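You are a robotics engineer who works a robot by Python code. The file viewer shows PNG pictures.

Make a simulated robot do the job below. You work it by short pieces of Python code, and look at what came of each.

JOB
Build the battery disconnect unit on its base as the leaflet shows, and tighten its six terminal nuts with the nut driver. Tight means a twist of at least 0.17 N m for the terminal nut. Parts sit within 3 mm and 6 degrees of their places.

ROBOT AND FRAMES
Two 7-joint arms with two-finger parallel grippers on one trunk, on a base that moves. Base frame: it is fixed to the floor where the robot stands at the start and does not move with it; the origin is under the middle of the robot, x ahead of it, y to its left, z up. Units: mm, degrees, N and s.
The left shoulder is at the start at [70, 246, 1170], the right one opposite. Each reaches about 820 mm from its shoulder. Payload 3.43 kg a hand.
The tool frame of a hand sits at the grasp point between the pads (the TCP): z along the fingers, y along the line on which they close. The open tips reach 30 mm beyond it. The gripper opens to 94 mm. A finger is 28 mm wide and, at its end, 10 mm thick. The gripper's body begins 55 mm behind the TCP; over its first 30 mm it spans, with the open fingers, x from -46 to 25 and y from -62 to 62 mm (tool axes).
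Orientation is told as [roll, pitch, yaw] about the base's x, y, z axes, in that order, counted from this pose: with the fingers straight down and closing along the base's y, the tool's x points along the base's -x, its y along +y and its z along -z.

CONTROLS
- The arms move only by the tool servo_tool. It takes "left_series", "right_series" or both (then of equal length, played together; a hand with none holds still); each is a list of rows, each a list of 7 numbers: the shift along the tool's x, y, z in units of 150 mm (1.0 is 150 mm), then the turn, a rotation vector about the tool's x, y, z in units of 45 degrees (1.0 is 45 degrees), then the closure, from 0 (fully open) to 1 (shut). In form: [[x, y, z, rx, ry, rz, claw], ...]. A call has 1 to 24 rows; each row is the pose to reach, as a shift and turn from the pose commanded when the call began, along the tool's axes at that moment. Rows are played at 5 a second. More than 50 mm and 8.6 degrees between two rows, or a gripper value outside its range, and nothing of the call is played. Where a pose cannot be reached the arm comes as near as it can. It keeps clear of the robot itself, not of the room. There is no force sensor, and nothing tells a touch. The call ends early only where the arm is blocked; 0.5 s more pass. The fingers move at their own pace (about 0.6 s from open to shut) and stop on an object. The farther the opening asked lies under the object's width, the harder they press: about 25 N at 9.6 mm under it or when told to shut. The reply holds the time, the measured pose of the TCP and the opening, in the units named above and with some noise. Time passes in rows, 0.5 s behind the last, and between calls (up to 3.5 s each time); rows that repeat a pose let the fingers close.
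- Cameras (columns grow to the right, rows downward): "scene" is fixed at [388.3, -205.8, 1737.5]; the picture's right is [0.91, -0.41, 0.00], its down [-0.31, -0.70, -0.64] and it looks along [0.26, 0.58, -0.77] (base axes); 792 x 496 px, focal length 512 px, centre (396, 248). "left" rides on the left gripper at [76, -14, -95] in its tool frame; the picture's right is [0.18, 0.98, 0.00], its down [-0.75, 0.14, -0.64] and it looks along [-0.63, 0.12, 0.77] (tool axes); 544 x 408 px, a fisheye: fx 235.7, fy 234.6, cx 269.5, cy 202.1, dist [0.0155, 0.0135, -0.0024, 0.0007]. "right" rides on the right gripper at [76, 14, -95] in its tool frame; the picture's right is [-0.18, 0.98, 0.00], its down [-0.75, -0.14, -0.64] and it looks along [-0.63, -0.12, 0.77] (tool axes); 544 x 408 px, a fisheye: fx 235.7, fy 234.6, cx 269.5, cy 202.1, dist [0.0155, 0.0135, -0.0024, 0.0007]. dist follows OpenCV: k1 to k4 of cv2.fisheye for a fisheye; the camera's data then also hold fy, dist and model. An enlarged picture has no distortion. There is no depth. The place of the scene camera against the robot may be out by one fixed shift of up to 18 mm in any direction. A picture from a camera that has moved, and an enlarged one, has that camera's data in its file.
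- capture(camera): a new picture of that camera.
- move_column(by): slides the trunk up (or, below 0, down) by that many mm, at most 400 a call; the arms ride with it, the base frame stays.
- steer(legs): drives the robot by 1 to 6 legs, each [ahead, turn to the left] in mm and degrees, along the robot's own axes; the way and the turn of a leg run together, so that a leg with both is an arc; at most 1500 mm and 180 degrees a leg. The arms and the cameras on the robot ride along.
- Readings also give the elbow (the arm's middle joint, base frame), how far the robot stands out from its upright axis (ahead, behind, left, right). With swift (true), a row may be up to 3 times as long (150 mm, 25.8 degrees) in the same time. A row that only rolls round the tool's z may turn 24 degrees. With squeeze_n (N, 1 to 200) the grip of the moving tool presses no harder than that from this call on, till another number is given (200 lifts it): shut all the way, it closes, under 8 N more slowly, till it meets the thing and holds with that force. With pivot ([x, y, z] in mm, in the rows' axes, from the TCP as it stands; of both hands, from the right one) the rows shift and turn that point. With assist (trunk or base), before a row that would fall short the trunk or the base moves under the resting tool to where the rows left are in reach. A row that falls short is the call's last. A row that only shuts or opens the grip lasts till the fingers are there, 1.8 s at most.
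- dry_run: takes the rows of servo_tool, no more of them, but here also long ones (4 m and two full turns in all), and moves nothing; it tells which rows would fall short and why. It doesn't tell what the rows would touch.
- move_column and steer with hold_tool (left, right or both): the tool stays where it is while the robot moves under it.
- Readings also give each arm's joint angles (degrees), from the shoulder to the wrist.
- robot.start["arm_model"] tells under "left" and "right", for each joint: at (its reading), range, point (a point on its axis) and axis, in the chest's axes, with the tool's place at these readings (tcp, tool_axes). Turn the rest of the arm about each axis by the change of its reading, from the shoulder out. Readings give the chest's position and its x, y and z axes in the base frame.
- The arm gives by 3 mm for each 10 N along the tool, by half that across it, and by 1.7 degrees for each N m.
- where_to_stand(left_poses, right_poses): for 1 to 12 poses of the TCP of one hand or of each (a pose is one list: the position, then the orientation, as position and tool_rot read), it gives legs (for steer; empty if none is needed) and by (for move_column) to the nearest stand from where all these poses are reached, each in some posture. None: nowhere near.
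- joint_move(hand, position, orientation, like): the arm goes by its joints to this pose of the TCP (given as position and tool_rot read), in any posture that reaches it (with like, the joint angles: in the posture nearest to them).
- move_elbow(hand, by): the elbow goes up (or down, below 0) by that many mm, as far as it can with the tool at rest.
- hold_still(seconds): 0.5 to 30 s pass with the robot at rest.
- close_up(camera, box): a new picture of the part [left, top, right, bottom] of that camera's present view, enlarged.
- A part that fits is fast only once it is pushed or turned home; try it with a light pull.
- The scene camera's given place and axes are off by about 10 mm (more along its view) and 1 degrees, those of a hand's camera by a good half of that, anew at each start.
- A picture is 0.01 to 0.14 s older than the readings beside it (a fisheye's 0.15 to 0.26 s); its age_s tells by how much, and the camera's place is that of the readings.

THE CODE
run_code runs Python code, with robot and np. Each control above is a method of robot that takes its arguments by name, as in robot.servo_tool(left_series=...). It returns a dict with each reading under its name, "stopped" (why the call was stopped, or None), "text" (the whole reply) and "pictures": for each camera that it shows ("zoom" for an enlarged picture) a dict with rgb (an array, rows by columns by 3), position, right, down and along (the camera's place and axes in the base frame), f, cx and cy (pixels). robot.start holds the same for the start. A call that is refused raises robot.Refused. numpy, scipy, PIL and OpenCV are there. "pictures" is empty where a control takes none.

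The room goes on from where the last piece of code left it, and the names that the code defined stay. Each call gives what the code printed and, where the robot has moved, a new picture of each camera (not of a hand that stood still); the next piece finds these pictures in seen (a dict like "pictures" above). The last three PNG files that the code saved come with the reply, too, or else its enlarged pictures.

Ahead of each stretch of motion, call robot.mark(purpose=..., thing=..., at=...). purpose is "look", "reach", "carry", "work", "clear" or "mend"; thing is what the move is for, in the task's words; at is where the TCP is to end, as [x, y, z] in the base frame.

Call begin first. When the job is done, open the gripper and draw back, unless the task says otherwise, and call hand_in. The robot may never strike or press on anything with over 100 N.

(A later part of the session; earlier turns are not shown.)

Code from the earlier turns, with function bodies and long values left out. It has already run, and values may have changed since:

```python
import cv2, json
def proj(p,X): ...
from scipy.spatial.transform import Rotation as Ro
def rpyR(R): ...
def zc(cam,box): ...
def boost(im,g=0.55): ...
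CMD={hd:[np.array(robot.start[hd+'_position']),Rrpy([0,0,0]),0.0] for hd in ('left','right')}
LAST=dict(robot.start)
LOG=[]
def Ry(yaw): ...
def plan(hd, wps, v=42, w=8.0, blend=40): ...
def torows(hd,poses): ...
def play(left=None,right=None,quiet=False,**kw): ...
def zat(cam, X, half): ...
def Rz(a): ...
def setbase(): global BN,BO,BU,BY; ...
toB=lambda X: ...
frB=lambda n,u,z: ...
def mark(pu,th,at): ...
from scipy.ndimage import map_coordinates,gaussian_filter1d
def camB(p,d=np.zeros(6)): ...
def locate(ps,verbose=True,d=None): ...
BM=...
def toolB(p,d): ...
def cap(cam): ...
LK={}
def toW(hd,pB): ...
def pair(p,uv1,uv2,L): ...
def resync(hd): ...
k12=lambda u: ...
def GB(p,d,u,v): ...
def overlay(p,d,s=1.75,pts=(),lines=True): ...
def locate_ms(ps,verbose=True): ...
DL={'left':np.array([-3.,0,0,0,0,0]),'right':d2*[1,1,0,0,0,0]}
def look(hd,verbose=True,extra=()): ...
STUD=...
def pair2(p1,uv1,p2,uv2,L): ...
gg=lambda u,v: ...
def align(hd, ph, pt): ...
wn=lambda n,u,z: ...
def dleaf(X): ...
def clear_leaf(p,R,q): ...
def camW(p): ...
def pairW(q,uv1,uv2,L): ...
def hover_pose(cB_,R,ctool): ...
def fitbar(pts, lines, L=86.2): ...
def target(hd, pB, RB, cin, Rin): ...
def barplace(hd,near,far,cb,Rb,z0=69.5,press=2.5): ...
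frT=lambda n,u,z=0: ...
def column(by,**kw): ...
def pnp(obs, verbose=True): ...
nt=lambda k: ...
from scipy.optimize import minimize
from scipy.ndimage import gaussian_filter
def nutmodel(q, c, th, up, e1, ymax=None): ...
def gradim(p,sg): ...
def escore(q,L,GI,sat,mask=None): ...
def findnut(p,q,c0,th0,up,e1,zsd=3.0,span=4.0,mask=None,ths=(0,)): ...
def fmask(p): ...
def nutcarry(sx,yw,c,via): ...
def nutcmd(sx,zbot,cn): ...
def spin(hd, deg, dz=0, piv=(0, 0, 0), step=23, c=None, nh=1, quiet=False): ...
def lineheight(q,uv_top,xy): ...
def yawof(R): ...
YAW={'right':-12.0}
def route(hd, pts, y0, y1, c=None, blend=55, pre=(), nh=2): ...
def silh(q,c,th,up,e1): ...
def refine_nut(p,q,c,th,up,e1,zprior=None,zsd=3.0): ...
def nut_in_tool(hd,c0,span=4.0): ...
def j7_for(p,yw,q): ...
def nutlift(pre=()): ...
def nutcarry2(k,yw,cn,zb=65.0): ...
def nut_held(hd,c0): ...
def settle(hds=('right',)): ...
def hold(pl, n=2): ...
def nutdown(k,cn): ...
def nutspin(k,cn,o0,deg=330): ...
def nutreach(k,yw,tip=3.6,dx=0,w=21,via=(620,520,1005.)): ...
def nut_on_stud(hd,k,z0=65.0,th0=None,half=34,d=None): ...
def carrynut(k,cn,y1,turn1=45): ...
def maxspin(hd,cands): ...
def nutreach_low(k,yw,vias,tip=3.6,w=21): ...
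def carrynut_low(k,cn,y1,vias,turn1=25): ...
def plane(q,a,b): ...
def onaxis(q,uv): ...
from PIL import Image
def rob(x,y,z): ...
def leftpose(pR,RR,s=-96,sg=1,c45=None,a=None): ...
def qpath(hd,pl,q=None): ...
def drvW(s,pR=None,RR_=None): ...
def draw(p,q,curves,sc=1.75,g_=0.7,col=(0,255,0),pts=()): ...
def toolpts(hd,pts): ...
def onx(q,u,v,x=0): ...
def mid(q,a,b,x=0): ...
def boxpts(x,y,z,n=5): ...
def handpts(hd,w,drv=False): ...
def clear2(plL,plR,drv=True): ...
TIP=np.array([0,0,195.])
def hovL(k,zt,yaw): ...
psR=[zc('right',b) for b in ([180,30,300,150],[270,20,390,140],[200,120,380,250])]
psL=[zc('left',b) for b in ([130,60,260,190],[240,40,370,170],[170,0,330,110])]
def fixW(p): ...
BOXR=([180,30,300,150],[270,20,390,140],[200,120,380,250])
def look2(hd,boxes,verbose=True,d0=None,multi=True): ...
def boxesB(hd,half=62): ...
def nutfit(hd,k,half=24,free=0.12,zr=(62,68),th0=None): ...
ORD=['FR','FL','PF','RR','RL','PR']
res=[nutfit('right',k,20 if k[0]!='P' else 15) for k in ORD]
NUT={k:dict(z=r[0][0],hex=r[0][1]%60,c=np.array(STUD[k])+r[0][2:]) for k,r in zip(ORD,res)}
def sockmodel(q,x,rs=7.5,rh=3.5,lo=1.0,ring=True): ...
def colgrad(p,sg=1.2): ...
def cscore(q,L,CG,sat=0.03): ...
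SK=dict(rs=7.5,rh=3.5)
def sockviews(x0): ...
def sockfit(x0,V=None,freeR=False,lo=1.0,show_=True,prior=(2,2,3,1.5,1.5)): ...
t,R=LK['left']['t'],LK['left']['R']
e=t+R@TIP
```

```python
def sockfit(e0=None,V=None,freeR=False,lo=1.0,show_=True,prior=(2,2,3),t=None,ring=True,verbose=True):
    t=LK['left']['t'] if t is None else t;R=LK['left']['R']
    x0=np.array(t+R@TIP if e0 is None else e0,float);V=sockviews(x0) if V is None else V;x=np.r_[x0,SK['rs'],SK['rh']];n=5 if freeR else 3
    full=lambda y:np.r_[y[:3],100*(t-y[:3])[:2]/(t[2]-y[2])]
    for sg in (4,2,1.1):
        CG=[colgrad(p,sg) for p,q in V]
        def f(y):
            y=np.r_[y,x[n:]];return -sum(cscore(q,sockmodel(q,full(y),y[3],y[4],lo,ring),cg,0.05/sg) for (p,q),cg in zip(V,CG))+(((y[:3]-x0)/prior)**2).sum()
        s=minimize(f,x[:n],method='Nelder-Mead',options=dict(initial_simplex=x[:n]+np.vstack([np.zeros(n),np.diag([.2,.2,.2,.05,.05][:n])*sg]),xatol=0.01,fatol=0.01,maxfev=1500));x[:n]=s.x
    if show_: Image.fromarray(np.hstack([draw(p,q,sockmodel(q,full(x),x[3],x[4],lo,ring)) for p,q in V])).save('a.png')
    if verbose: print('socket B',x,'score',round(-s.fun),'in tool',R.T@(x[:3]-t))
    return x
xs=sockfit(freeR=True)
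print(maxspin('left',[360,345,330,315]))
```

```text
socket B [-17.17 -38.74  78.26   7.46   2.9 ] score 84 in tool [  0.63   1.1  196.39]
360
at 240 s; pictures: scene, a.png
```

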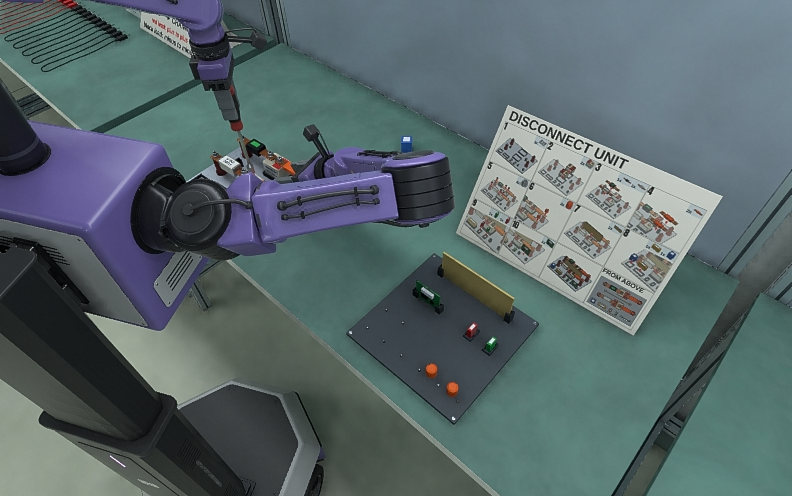

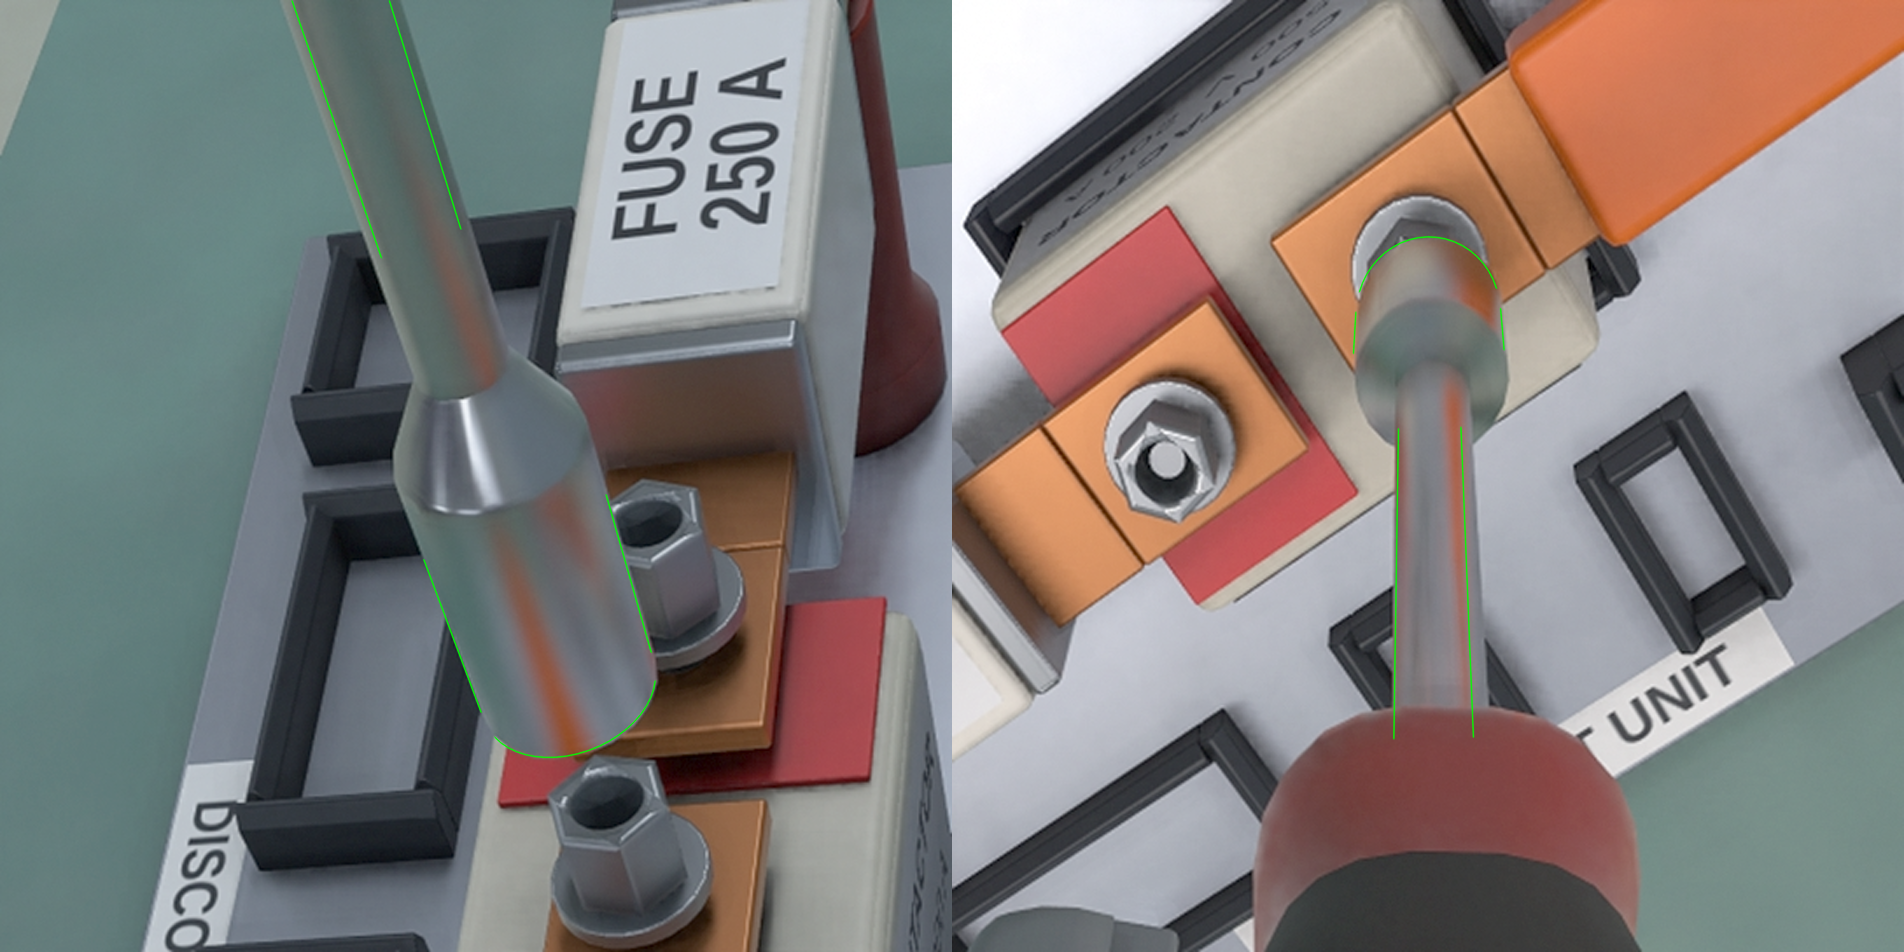

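```python
SK['rs']=7.46;SK['rh']=3.5
def sockmodel(q,x,rs=7.5,rh=3.5,lo=1.0,ring=True):
    c=np.array(x[:3]);a=np.array([x[3],x[4],100.]);a/=np.linalg.norm(a)
    v=q['position']-c;v=v-a*(v@a);D=np.linalg.norm(v);v/=D;w=np.cross(a,v);L=[];th=np.arccos(rs/D)
    for sg in (1,-1): L.append(c+rs*(np.cos(th)*v+sg*np.sin(th)*w)+np.linspace(lo,18,16)[:,None]*a)
    if ring:
        t=np.linspace(-1.25,1.25,25);L.append(c+(rs-0.05)*(np.cos(t)[:,None]*v+np.sin(t)[:,None]*w))
    return L
SOCK=xs[:3].copy()
def dB(v): return Rz(BY)@np.array(v,float)
def sock_to(tg,v=6,nh=2):
    d=np.array(tg,float)-SOCK;p=CMD['left'][0]+dB(d);return hold(plan('left',[(p,None,None,v)]),nh)
def meas(exp,show_=True,multi=False,**kw):
    global SOCK
    look2('right',BOXR,False,LK['right']['d'],False);look2('left',boxesB('left'),False,LK['left']['d']*[1,1,1,0,0,0],multi)
    x=sockfit(exp,show_=show_,**kw);SOCK=x[:3].copy()
    print('  left tool B',LK['left']['t'],'rot off',np.degrees(Ro.from_matrix(LK['left']['dR']).as_rotvec()));return SOCK
k='FR';tg=[*NUT[k]['c'],NUT[k]['z']+1.5]
pl=sock_to(tg);mark('work','terminal nut',pl[-1][0]);r=play(left=pl)
meas(tg);print(SOCK-tg)
```

```text
left t 241.4 cmd [ 426.72  760.23 1129.33] err [-0.32 -0.73  0.47] [ 0.16 -0.16  0.  ] camerr None w 30.7 q [155.0, -17.0, 35.8, 90.0, 17.2, -70.5, 171.6] chest 1223.3
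socket B [-18.44 -37.25  67.11   7.46   3.5 ] score 78 in tool [  0.6    1.04 196.47]
  left tool B [-19.24 -35.8  263.57] rot off [-0.08 -0.32 -0.08]
[-0.85  0.04  0.34]
at 241 s; pictures: scene, left, a.png
```

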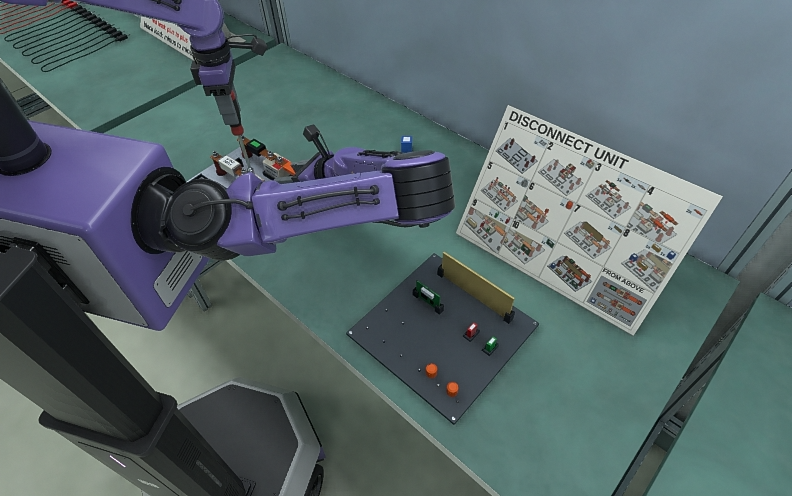

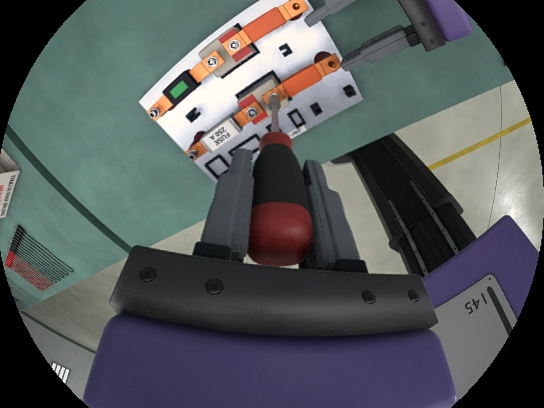

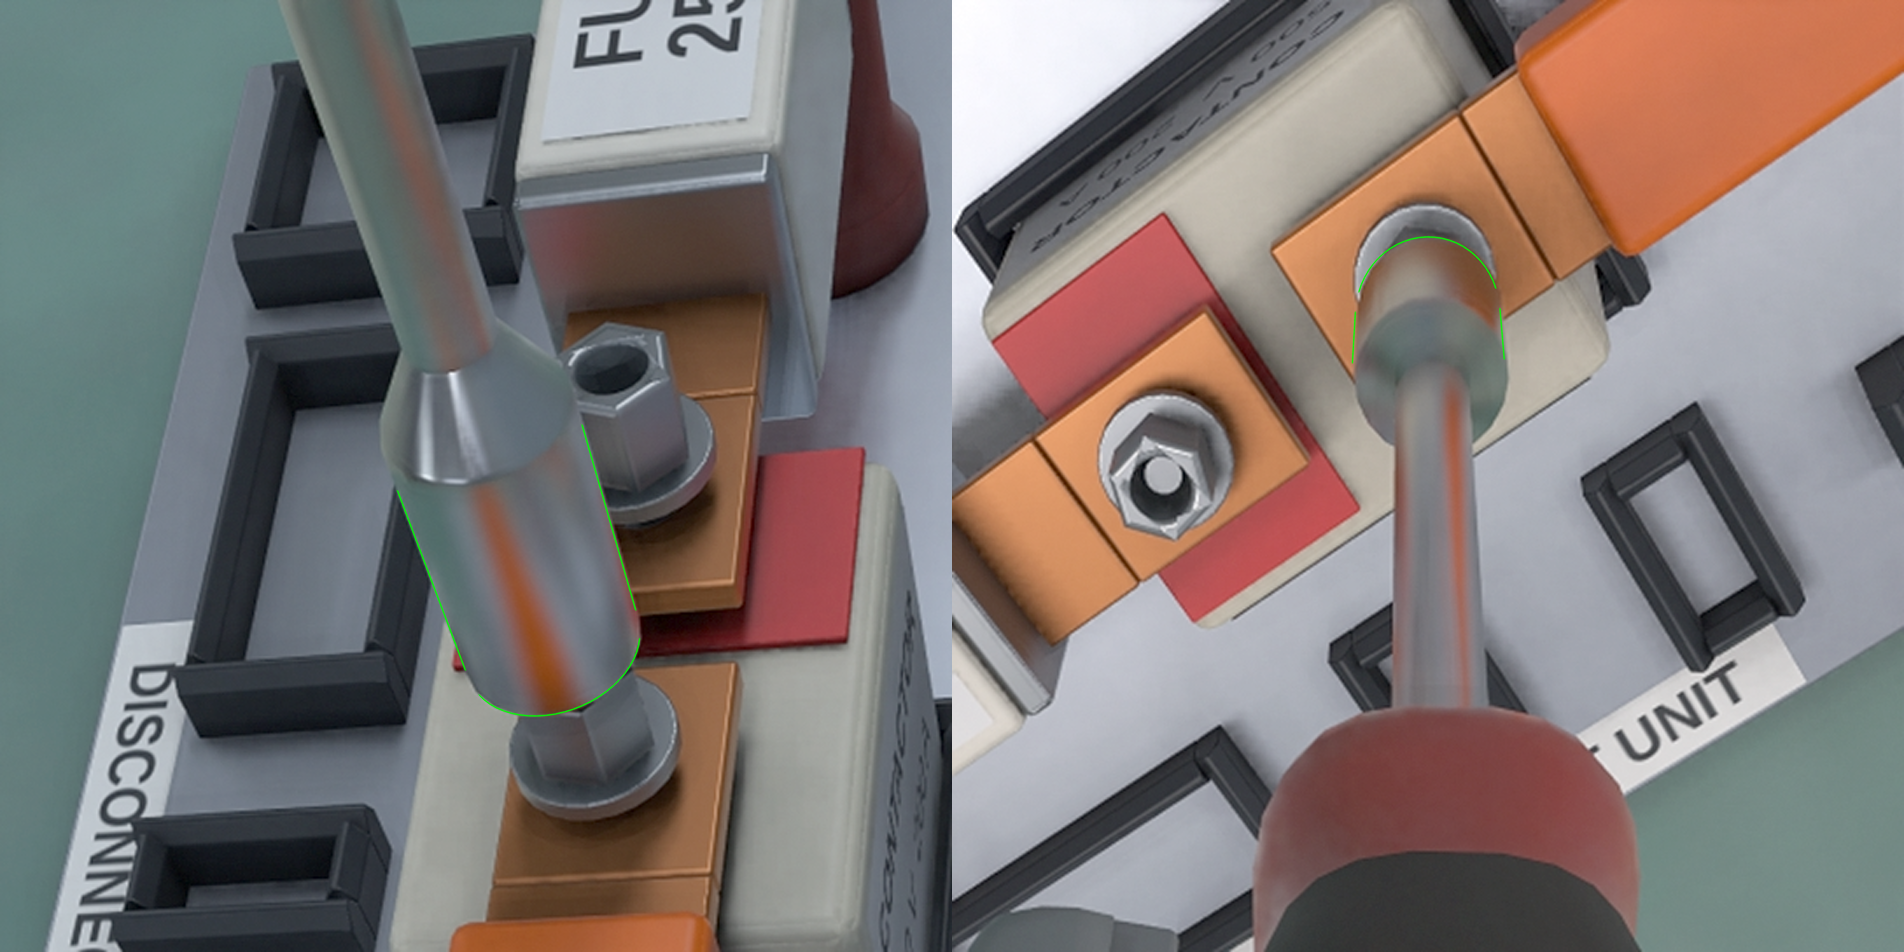

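```python
p=CMD['left'][0];R=CMD['left'][1];d=dB([0.75,0,0])
pl=[(p+d+[0,0,-0.3],R,1),(p+d+[0,0,-1.2],R,1),(p+d+[0,0,-2.8],R,1),(p+d+[0,0,-4.2],R,1),(p+d+[0,0,-4.5],R,1)]
mark('work','terminal nut',pl[-1][0]);r=play(left=pl)
meas([*NUT[k]['c'],64]);print(SOCK[:2]-NUT[k]['c'],SOCK[2]-NUT[k]['z'])
```

```text
left t 242.3 cmd [ 427.39  760.56 1124.83] err [-0.99 -1.06  4.87] [ 0.13 -0.25  0.  ] camerr None w 30.7 q [155.0, -17.0, 35.8, 90.0, 17.2, -70.5, 171.6] chest 1223.3
socket B [-18.56 -37.05  66.15   7.46   3.5 ] score 75 in tool [  0.65   1.14 196.48]
  left tool B [-19.28 -35.53 262.63] rot off [-0.07 -0.31 -0.09]
[-0.97  0.24] 0.8839008560949537
at 242 s; pictures: scene, a.png
```

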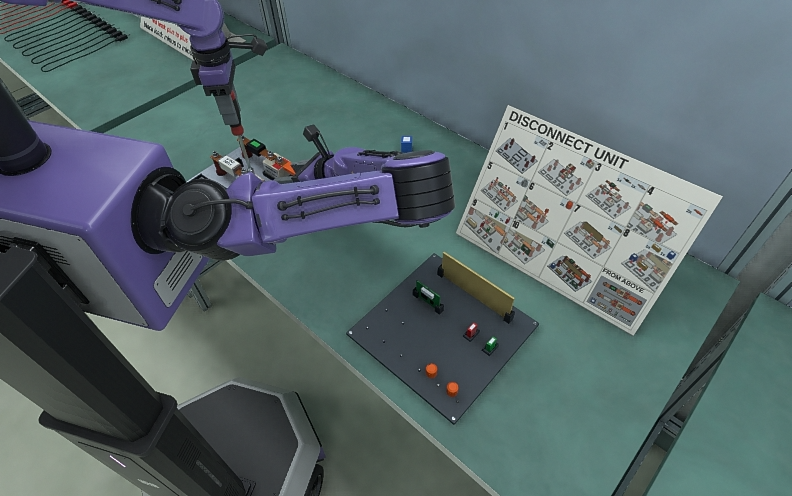

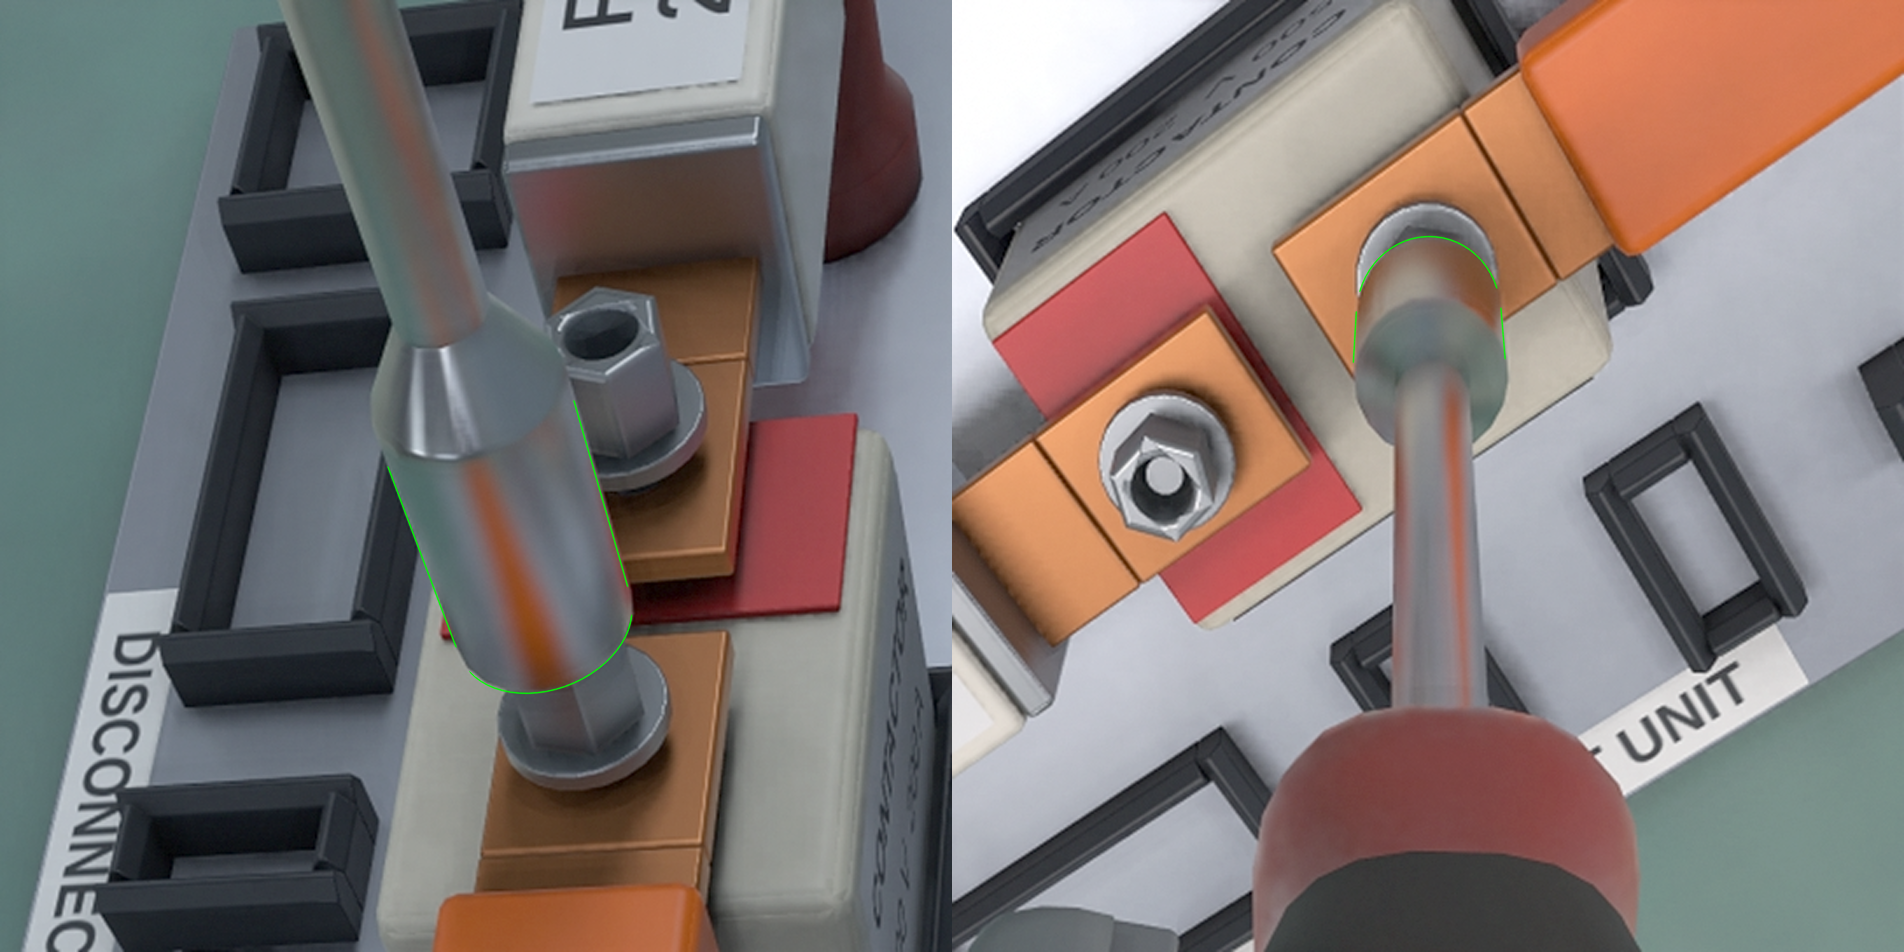

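```python
r=spin('left',60,0,step=12,nh=1);YAW['left']-=60
meas([*NUT[k]['c'],64]);print(SOCK[:2]-NUT[k]['c'],SOCK[2]-NUT[k]['z'])
```

```text
left t 244.2 cmd [ 427.39  760.56 1124.83] err [-0.59 -1.16  4.77] [ 0.28 -0.35 -0.1 ] camerr None w 30.7 q [145.7, -6.5, 46.1, 90.0, -2.4, -73.5, 126.4] chest 1224.0
socket B [-18.9  -36.99  61.03   7.46   3.5 ] score 48 in tool [  1.7    0.86 201.53]
  left tool B [-18.52 -35.1  262.56] rot off [-0.13 -0.25  0.68]
[-1.31  0.3 ] -4.235325010111154
at 244 s; pictures: scene, left, a.png
```

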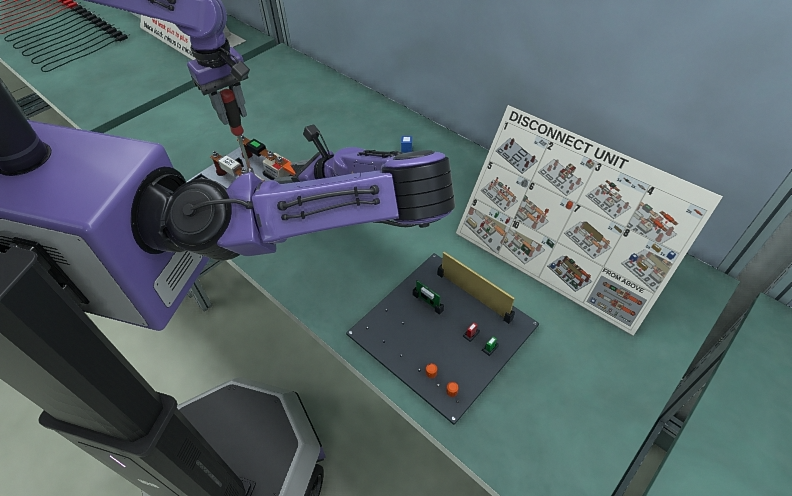

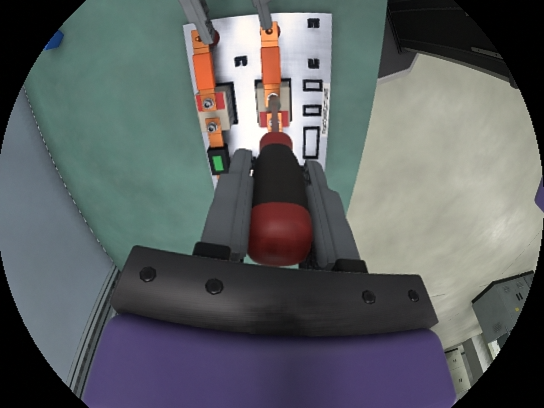

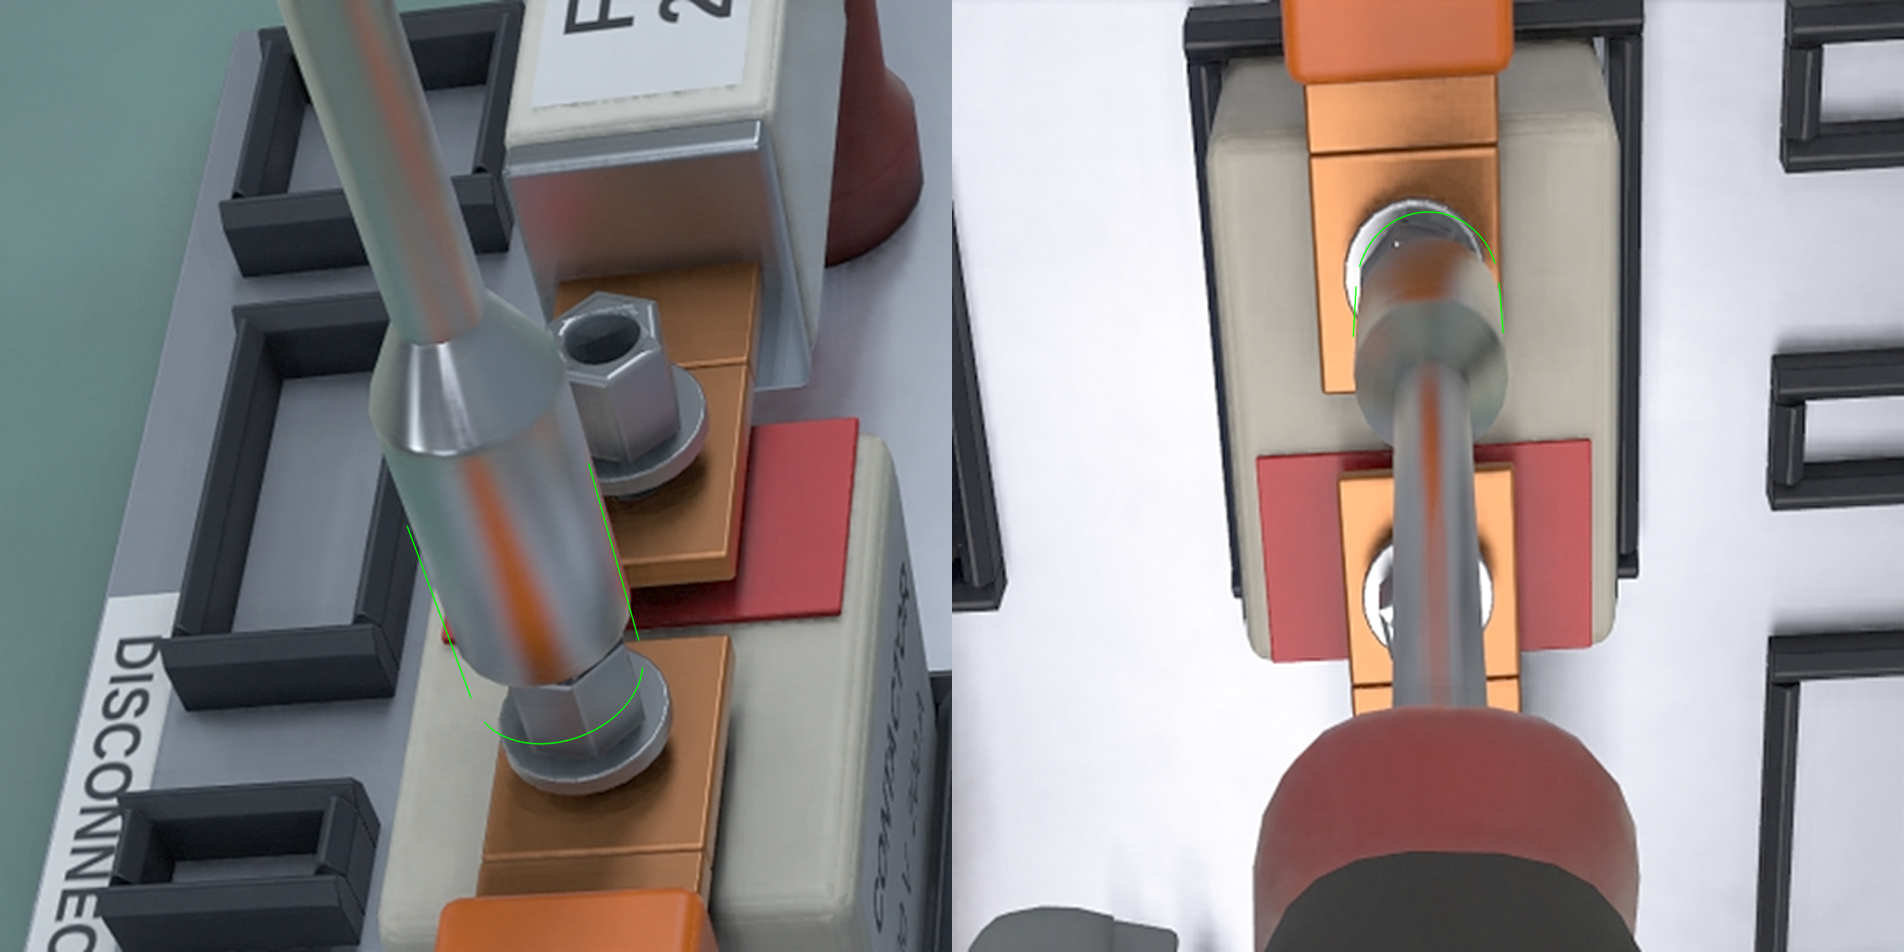

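```python
TIP=np.array([0.63,1.1,196.45])
xs=sockfit(None,prior=(1,1,0.3),show_=False);SOCK=xs[:3].copy();print(SOCK[:2]-NUT[k]['c'],SOCK[2]-NUT[k]['z'])
def lowmodel(q,c,th):
    # flange and the upright edges of the hexagon; c = centre of the nut's top
    v=q['position']-c;az=np.arctan2(v[1],v[0]);ring=lambda r,dz,a:c+np.stack([r*np.cos(a),r*np.sin(a),dz+0*a],1)
    L=[ring(7.48,-9.75,az+np.linspace(-1.3,1.3,27)),ring(7.45,-8.45,az+np.linspace(-1.7,1.7,31))]
    for i in range(6):
        a=np.radians(th+60*i)
        if np.cos(a-az)>-0.1: L.append(c+np.array([5.72*np.cos(a),5.72*np.sin(a),0])+np.linspace(-7.5,-3.5,7)[:,None]*[0,0,1.])
    return L
def lowfit(k,p=None,zr=(62.5,67)):
    p=fixW(zat('right',frB(*STUD[k],61),20 if k[0]!='P' else 15)) if p is None else p;q=camB(p,LK['right']['d']);GI=gradim(p,1.3)
    f=lambda x:-escore(q,lowmodel(q,np.array([*NUT[k]['c'],x[0]]),x[1]),GI,0.04)
    cand=sorted((f([z,t]),z,t) for z in np.arange(*zr,0.15) for t in np.arange(0,60,3))[:3]
    s=min((minimize(f,[z,t],method='Nelder-Mead',options=dict(initial_simplex=np.array([z,t])+np.vstack([np.zeros(2),np.diag([.1,2])]),xatol=0.01,fatol=0.01)) for _,z,t in cand),key=lambda s:s.fun);x=s.x
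    print(k,'low fit z',round(x[0],2),'hex',round(x[1]%60,1),'score',round(-s.fun));return x,draw(p,q,lowmodel(q,np.array([*NUT[k]['c'],x[0]]),x[1]),sc=1.75),p
x,im,p=lowfit('FR');x2,im2,_=lowfit('RR');print(NUT['FR'],NUT['RR'])
Image.fromarray(np.hstack([im,cv2.resize(boost(p['rgb'],0.7),None,fx=1.75,fy=1.75,interpolation=cv2.INTER_CUBIC)])).save('a.png')
```

```text
socket B [-19.04 -35.89  66.17   7.46   3.5 ] score 75 in tool [  0.67   1.24 196.39]
[-1.46  1.4 ] 0.9013865820120657
FR low fit z 65.63 hex 47.3 score 52
RR low fit z 65.32 hex 49.8 score 52
{'z': np.float64(65.26740391940652), 'hex': np.float64(48.605022580721844), 'c': array([-17.59, -37.29])} {'z': np.float64(65.12807610978076), 'hex': np.float64(41.15540560509004), 'c': array([ 67.1, -37. ])}
at 244 s; pictures: a.png
```

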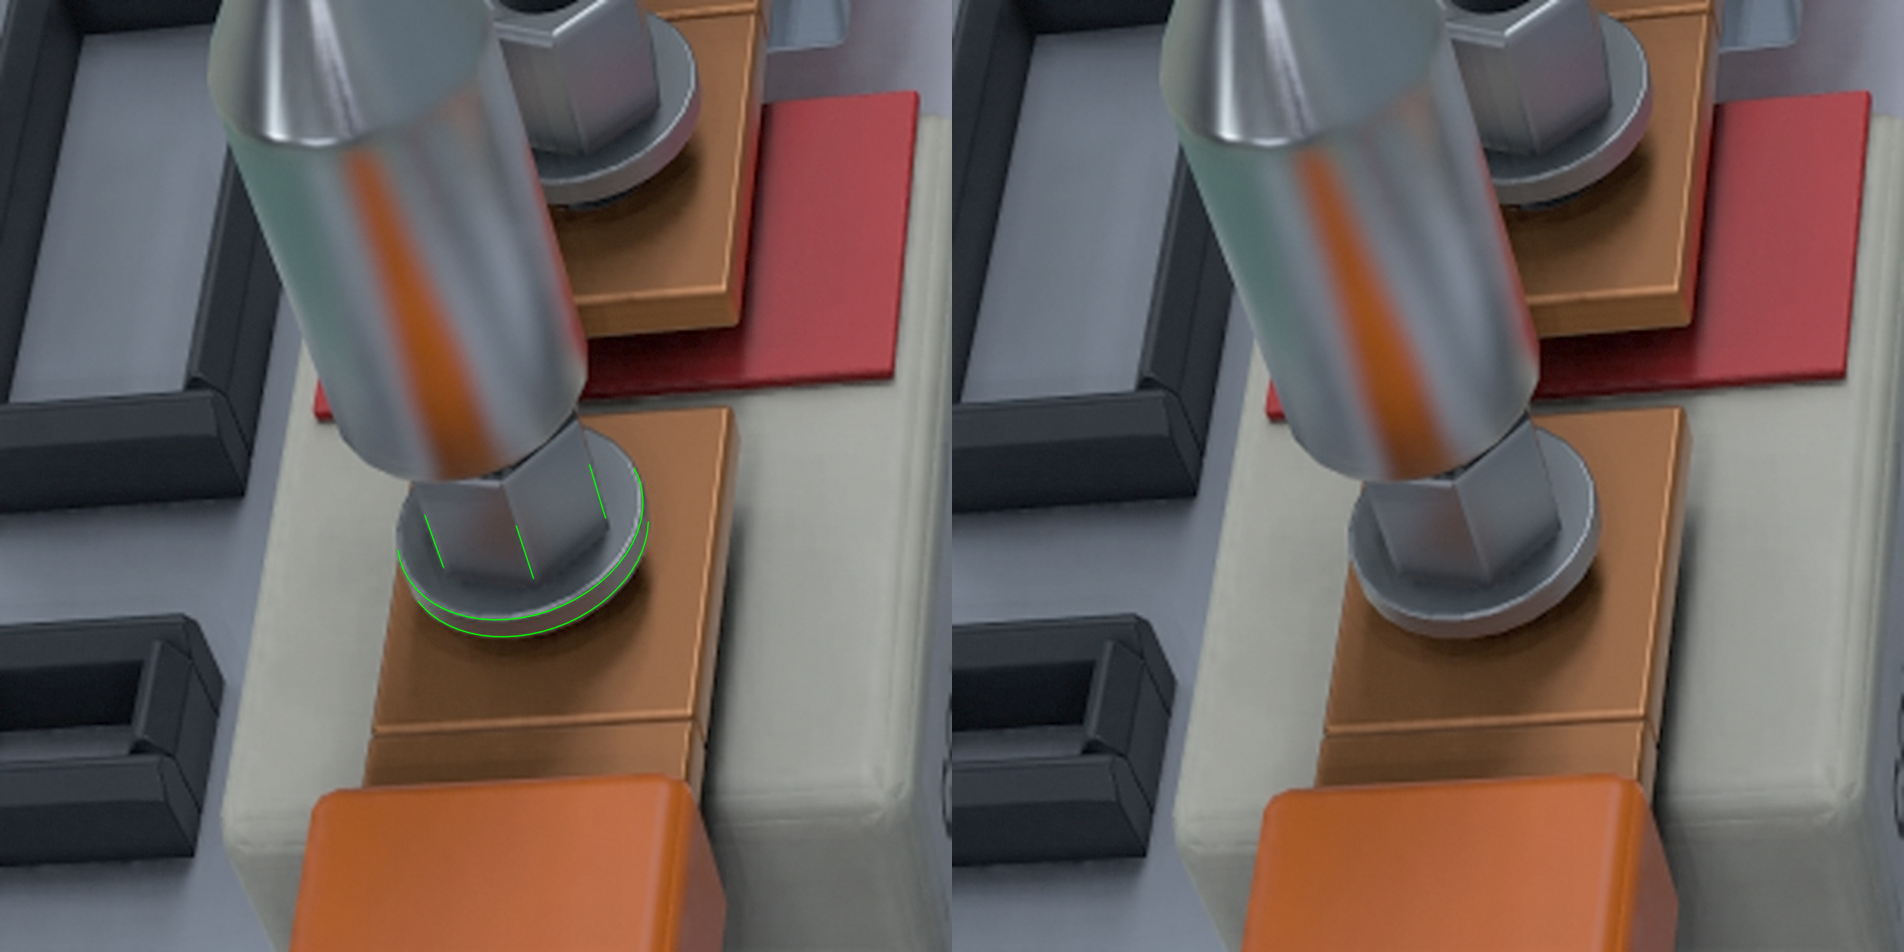

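```python
mark('mend','terminal nut',CMD['left'][0]+[0,0,5.5])
p=CMD['left'][0];y1=108.3+BY
pl=hold(plan('left',[(p+[0,0,5],None,1,4),(p+[0,0,5.6],Ry(y1),1,4)],w=8.4));YAW['left']=y1
r=play(left=pl)
def meas(exp=None,show_=True,multi=False,**kw):
    global SOCK
    look2('right',BOXR,False,LK['right']['d'],False);look2('left',boxesB('left'),False,LK['left']['d']*[1,1,1,0,0,0],multi)
    x=sockfit(exp,show_=show_,prior=(1,1,0.4),**kw);SOCK=x[:3].copy()
    print('  left tool B',LK['left']['t'],'rot off',np.degrees(Ro.from_matrix(LK['left']['dR']).as_rotvec()),'| to nut',SOCK[:2]-NUT[k]['c'],round(SOCK[2]-NUT[k]['z'],2));return SOCK
meas()
```

```text
left t 246.5 cmd [ 427.39  760.56 1130.43] err [-0.59  0.14  4.87] [ 0.21 -0.07 -0.22] camerr None w 30.7 q [151.3, -11.9, 40.5, 89.3, 8.5, -72.6, 151.4] chest 1223.7
socket B [-19.68 -36.31  72.63   7.46   3.5 ] score 65 in tool [  0.42   1.33 196.56]
  left tool B [-18.33 -35.41 269.19] rot off [-0.02  0.06 -0.05] | to nut [-2.09  0.98] 7.36
at 247 s; pictures: scene, left, a.png
```

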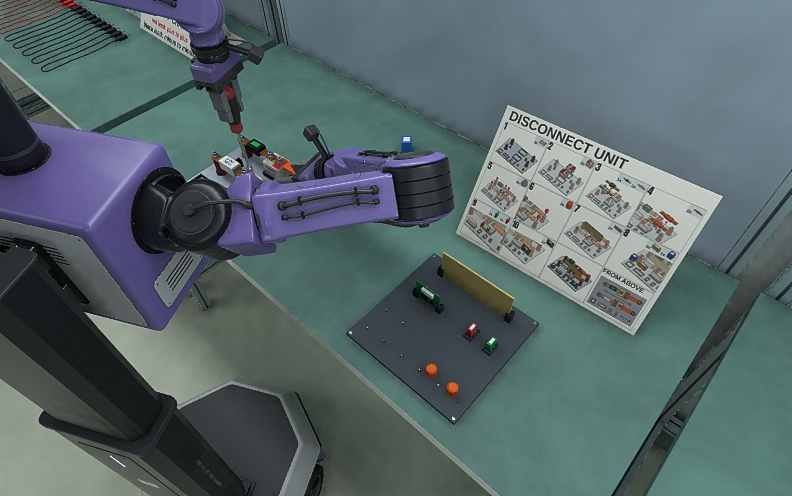

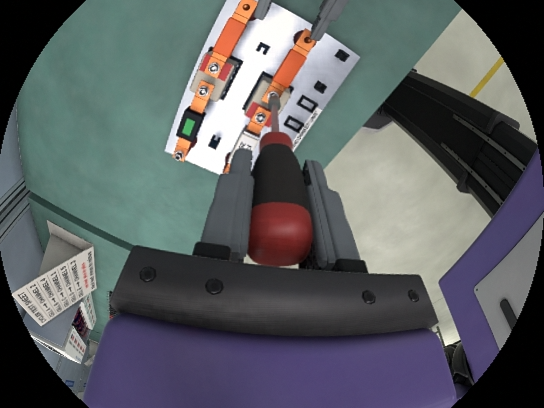

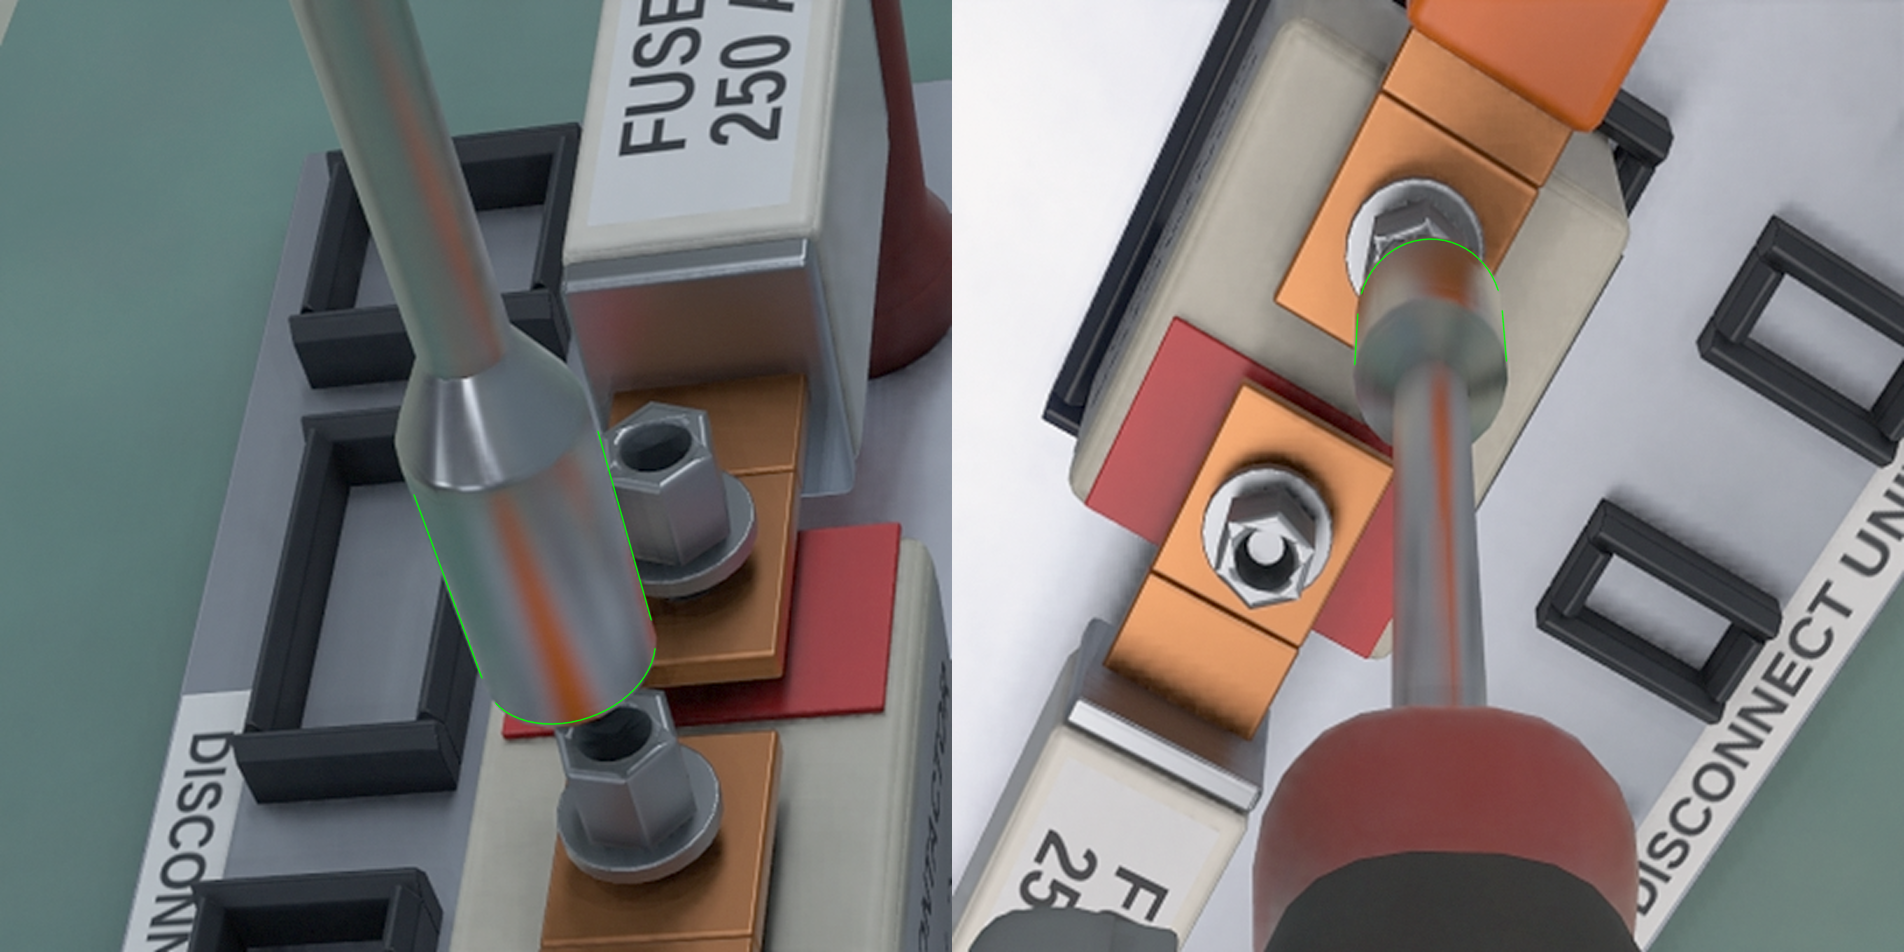

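```python
print(r['text']);print([k_ for k_ in r])
for l in LOG[-5:]: print(l[0],l[1],l[2],l[4],l[6])
p=CMD['left'][0];R=CMD['left'][1];d=dB([0.75,0,0])
pl=[(p+d+[0,0,-0.3],R,1),(p+d+[0,0,-1.2],R,1),(p+d+[0,0,-2.8],R,1),(p+d+[0,0,-4.2],R,1),(p+d+[0,0,-4.5],R,1)]
print(np.round(torows('left',pl),4))
```

```text
time_s: 246.5
left_position: [426.8, 760.7, 1135.3]
left_tool_rot: [-0.2, -0.1, 134.7]
left_gripper_width: 30.7
left_joint angles: [151.3, -11.9, 40.5, 89.3, 8.5, -72.6, 151.4]
left_elbow: [116.3, 733.0, 1457.6]
right_position: [509.5, 673.1, 974.1]
right_tool_rot: [0.3, 61.7, -54.8]
right_gripper_width: 48.2
right_joint angles: [119.5, 71.0, 28.3, 120.4, 2.3, -28.2, 77.8]
right_elbow: [611.4, 256.4, 1251.7]
left joints allow a turn about the tool's z of: [360.0, -20.0]
trunk travel left (down, up): [-803.0, 37.0]
robot x, y, heading: [101.4, 450.0, 49.9]
stands out: [499.0, 272.0, 310.0, 593.0]
chest position: [104.6, 454.5, 1223.7]
chest axes: [[0.6431, 0.7658, -0.0003], [-0.7658, 0.6431, 0.0002], [0.0003, 0.0, 1.0]]
['stopped', 'text', 'time_s', 'left_position', 'left_tool_rot', 'left_gripper_width', 'left_joint angles', 'left_elbow', 'right_position', 'right_tool_rot', 'right_gripper_width', 'right_joint angles', 'right_elbow', "left joints allow a turn about the tool's z of", 'trunk travel left (down, up)', 'robot x, y, heading', 'stands out', 'chest position', 'chest axes', 'pictures']
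240.1 right [510.79 674.33 974.62] [509.4 673.  974.2] [119.5, 71.0, 28.3, 120.4, 2.4, -28.2, 77.8]
241.4 left [ 426.72  760.23 1129.33] [ 426.4  759.5 1129.8] [155.0, -17.0, 35.8, 90.0, 17.2, -70.5, 171.6]
242.3 left [ 427.39  760.56 1124.83] [ 426.4  759.5 1129.7] [155.0, -17.0, 35.8, 90.0, 17.2, -70.5, 171.6]
244.2 left [ 427.39  760.56 1124.83] [ 426.8  759.4 1129.6] [145.7, -6.5, 46.1, 90.0, -2.4, -73.5, 126.4]
246.5 left [ 427.39  760.56 1130.43] [ 426.8  760.7 1135.3] [151.3, -11.9, 40.5, 89.3, 8.5, -72.6, 151.4]
[[ 0.   -0.    0.    0.    0.    0.    1.  ]
 [ 0.   -0.    0.01  0.    0.    0.    1.  ]
 [ 0.   -0.    0.02  0.    0.    0.    1.  ]
 [ 0.   -0.    0.03  0.    0.    0.    1.  ]
 [ 0.   -0.    0.03  0.    0.    0.    1.  ]]
at 247 s; pictures: none, as the robot has not moved
```

```python
CMD['left'][0]=np.array([426.72,760.23,1134.93])
def steps(hd,ds,R=None):
    p=CMD[hd][0];R=CMD[hd][1] if R is None else R;return [(p+dB(d),R,CMD[hd][2]) for d in ds]
def pl_(pl,**kw):
    t0=LAST['time_s'];r=play(left=pl,**kw);print('  rows',len(pl),'took',round(r['time_s']-t0,1),[l for l in r['text'].split('\n') if not any(l.startswith(a) for a in ('time_s','left_','right_','left j','trunk','robot x','stands','chest'))]);return r
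e=np.r_[NUT[k]['c'],NUT[k]['z']+1.3]-SOCK;print(e)
mark('work','terminal nut',CMD['left'][0]+dB(e))
r=pl_(steps('left',[e*[0.8,0.8,0.5],e]))
meas()
```

```text
[ 2.09 -0.98 -6.06]
left t 247.3 cmd [ 429.03  760.29 1128.87] err [ 0.37 -0.79  1.53] [ 0.14 -0.   -0.22] camerr None w 30.7 q [150.6, -12.4, 40.2, 89.0, 8.3, -71.9, 151.2] chest 1223.7
  rows 2 took 0.8 []
socket B [-17.63 -37.49  68.18   7.46   3.5 ] score 70 in tool [  0.5    1.28 196.38]
  left tool B [-16.35 -36.66 264.56] rot off [ 0.01  0.06 -0.1 ] | to nut [-0.04 -0.2 ] 2.91
at 247 s; pictures: scene, left, a.png
```

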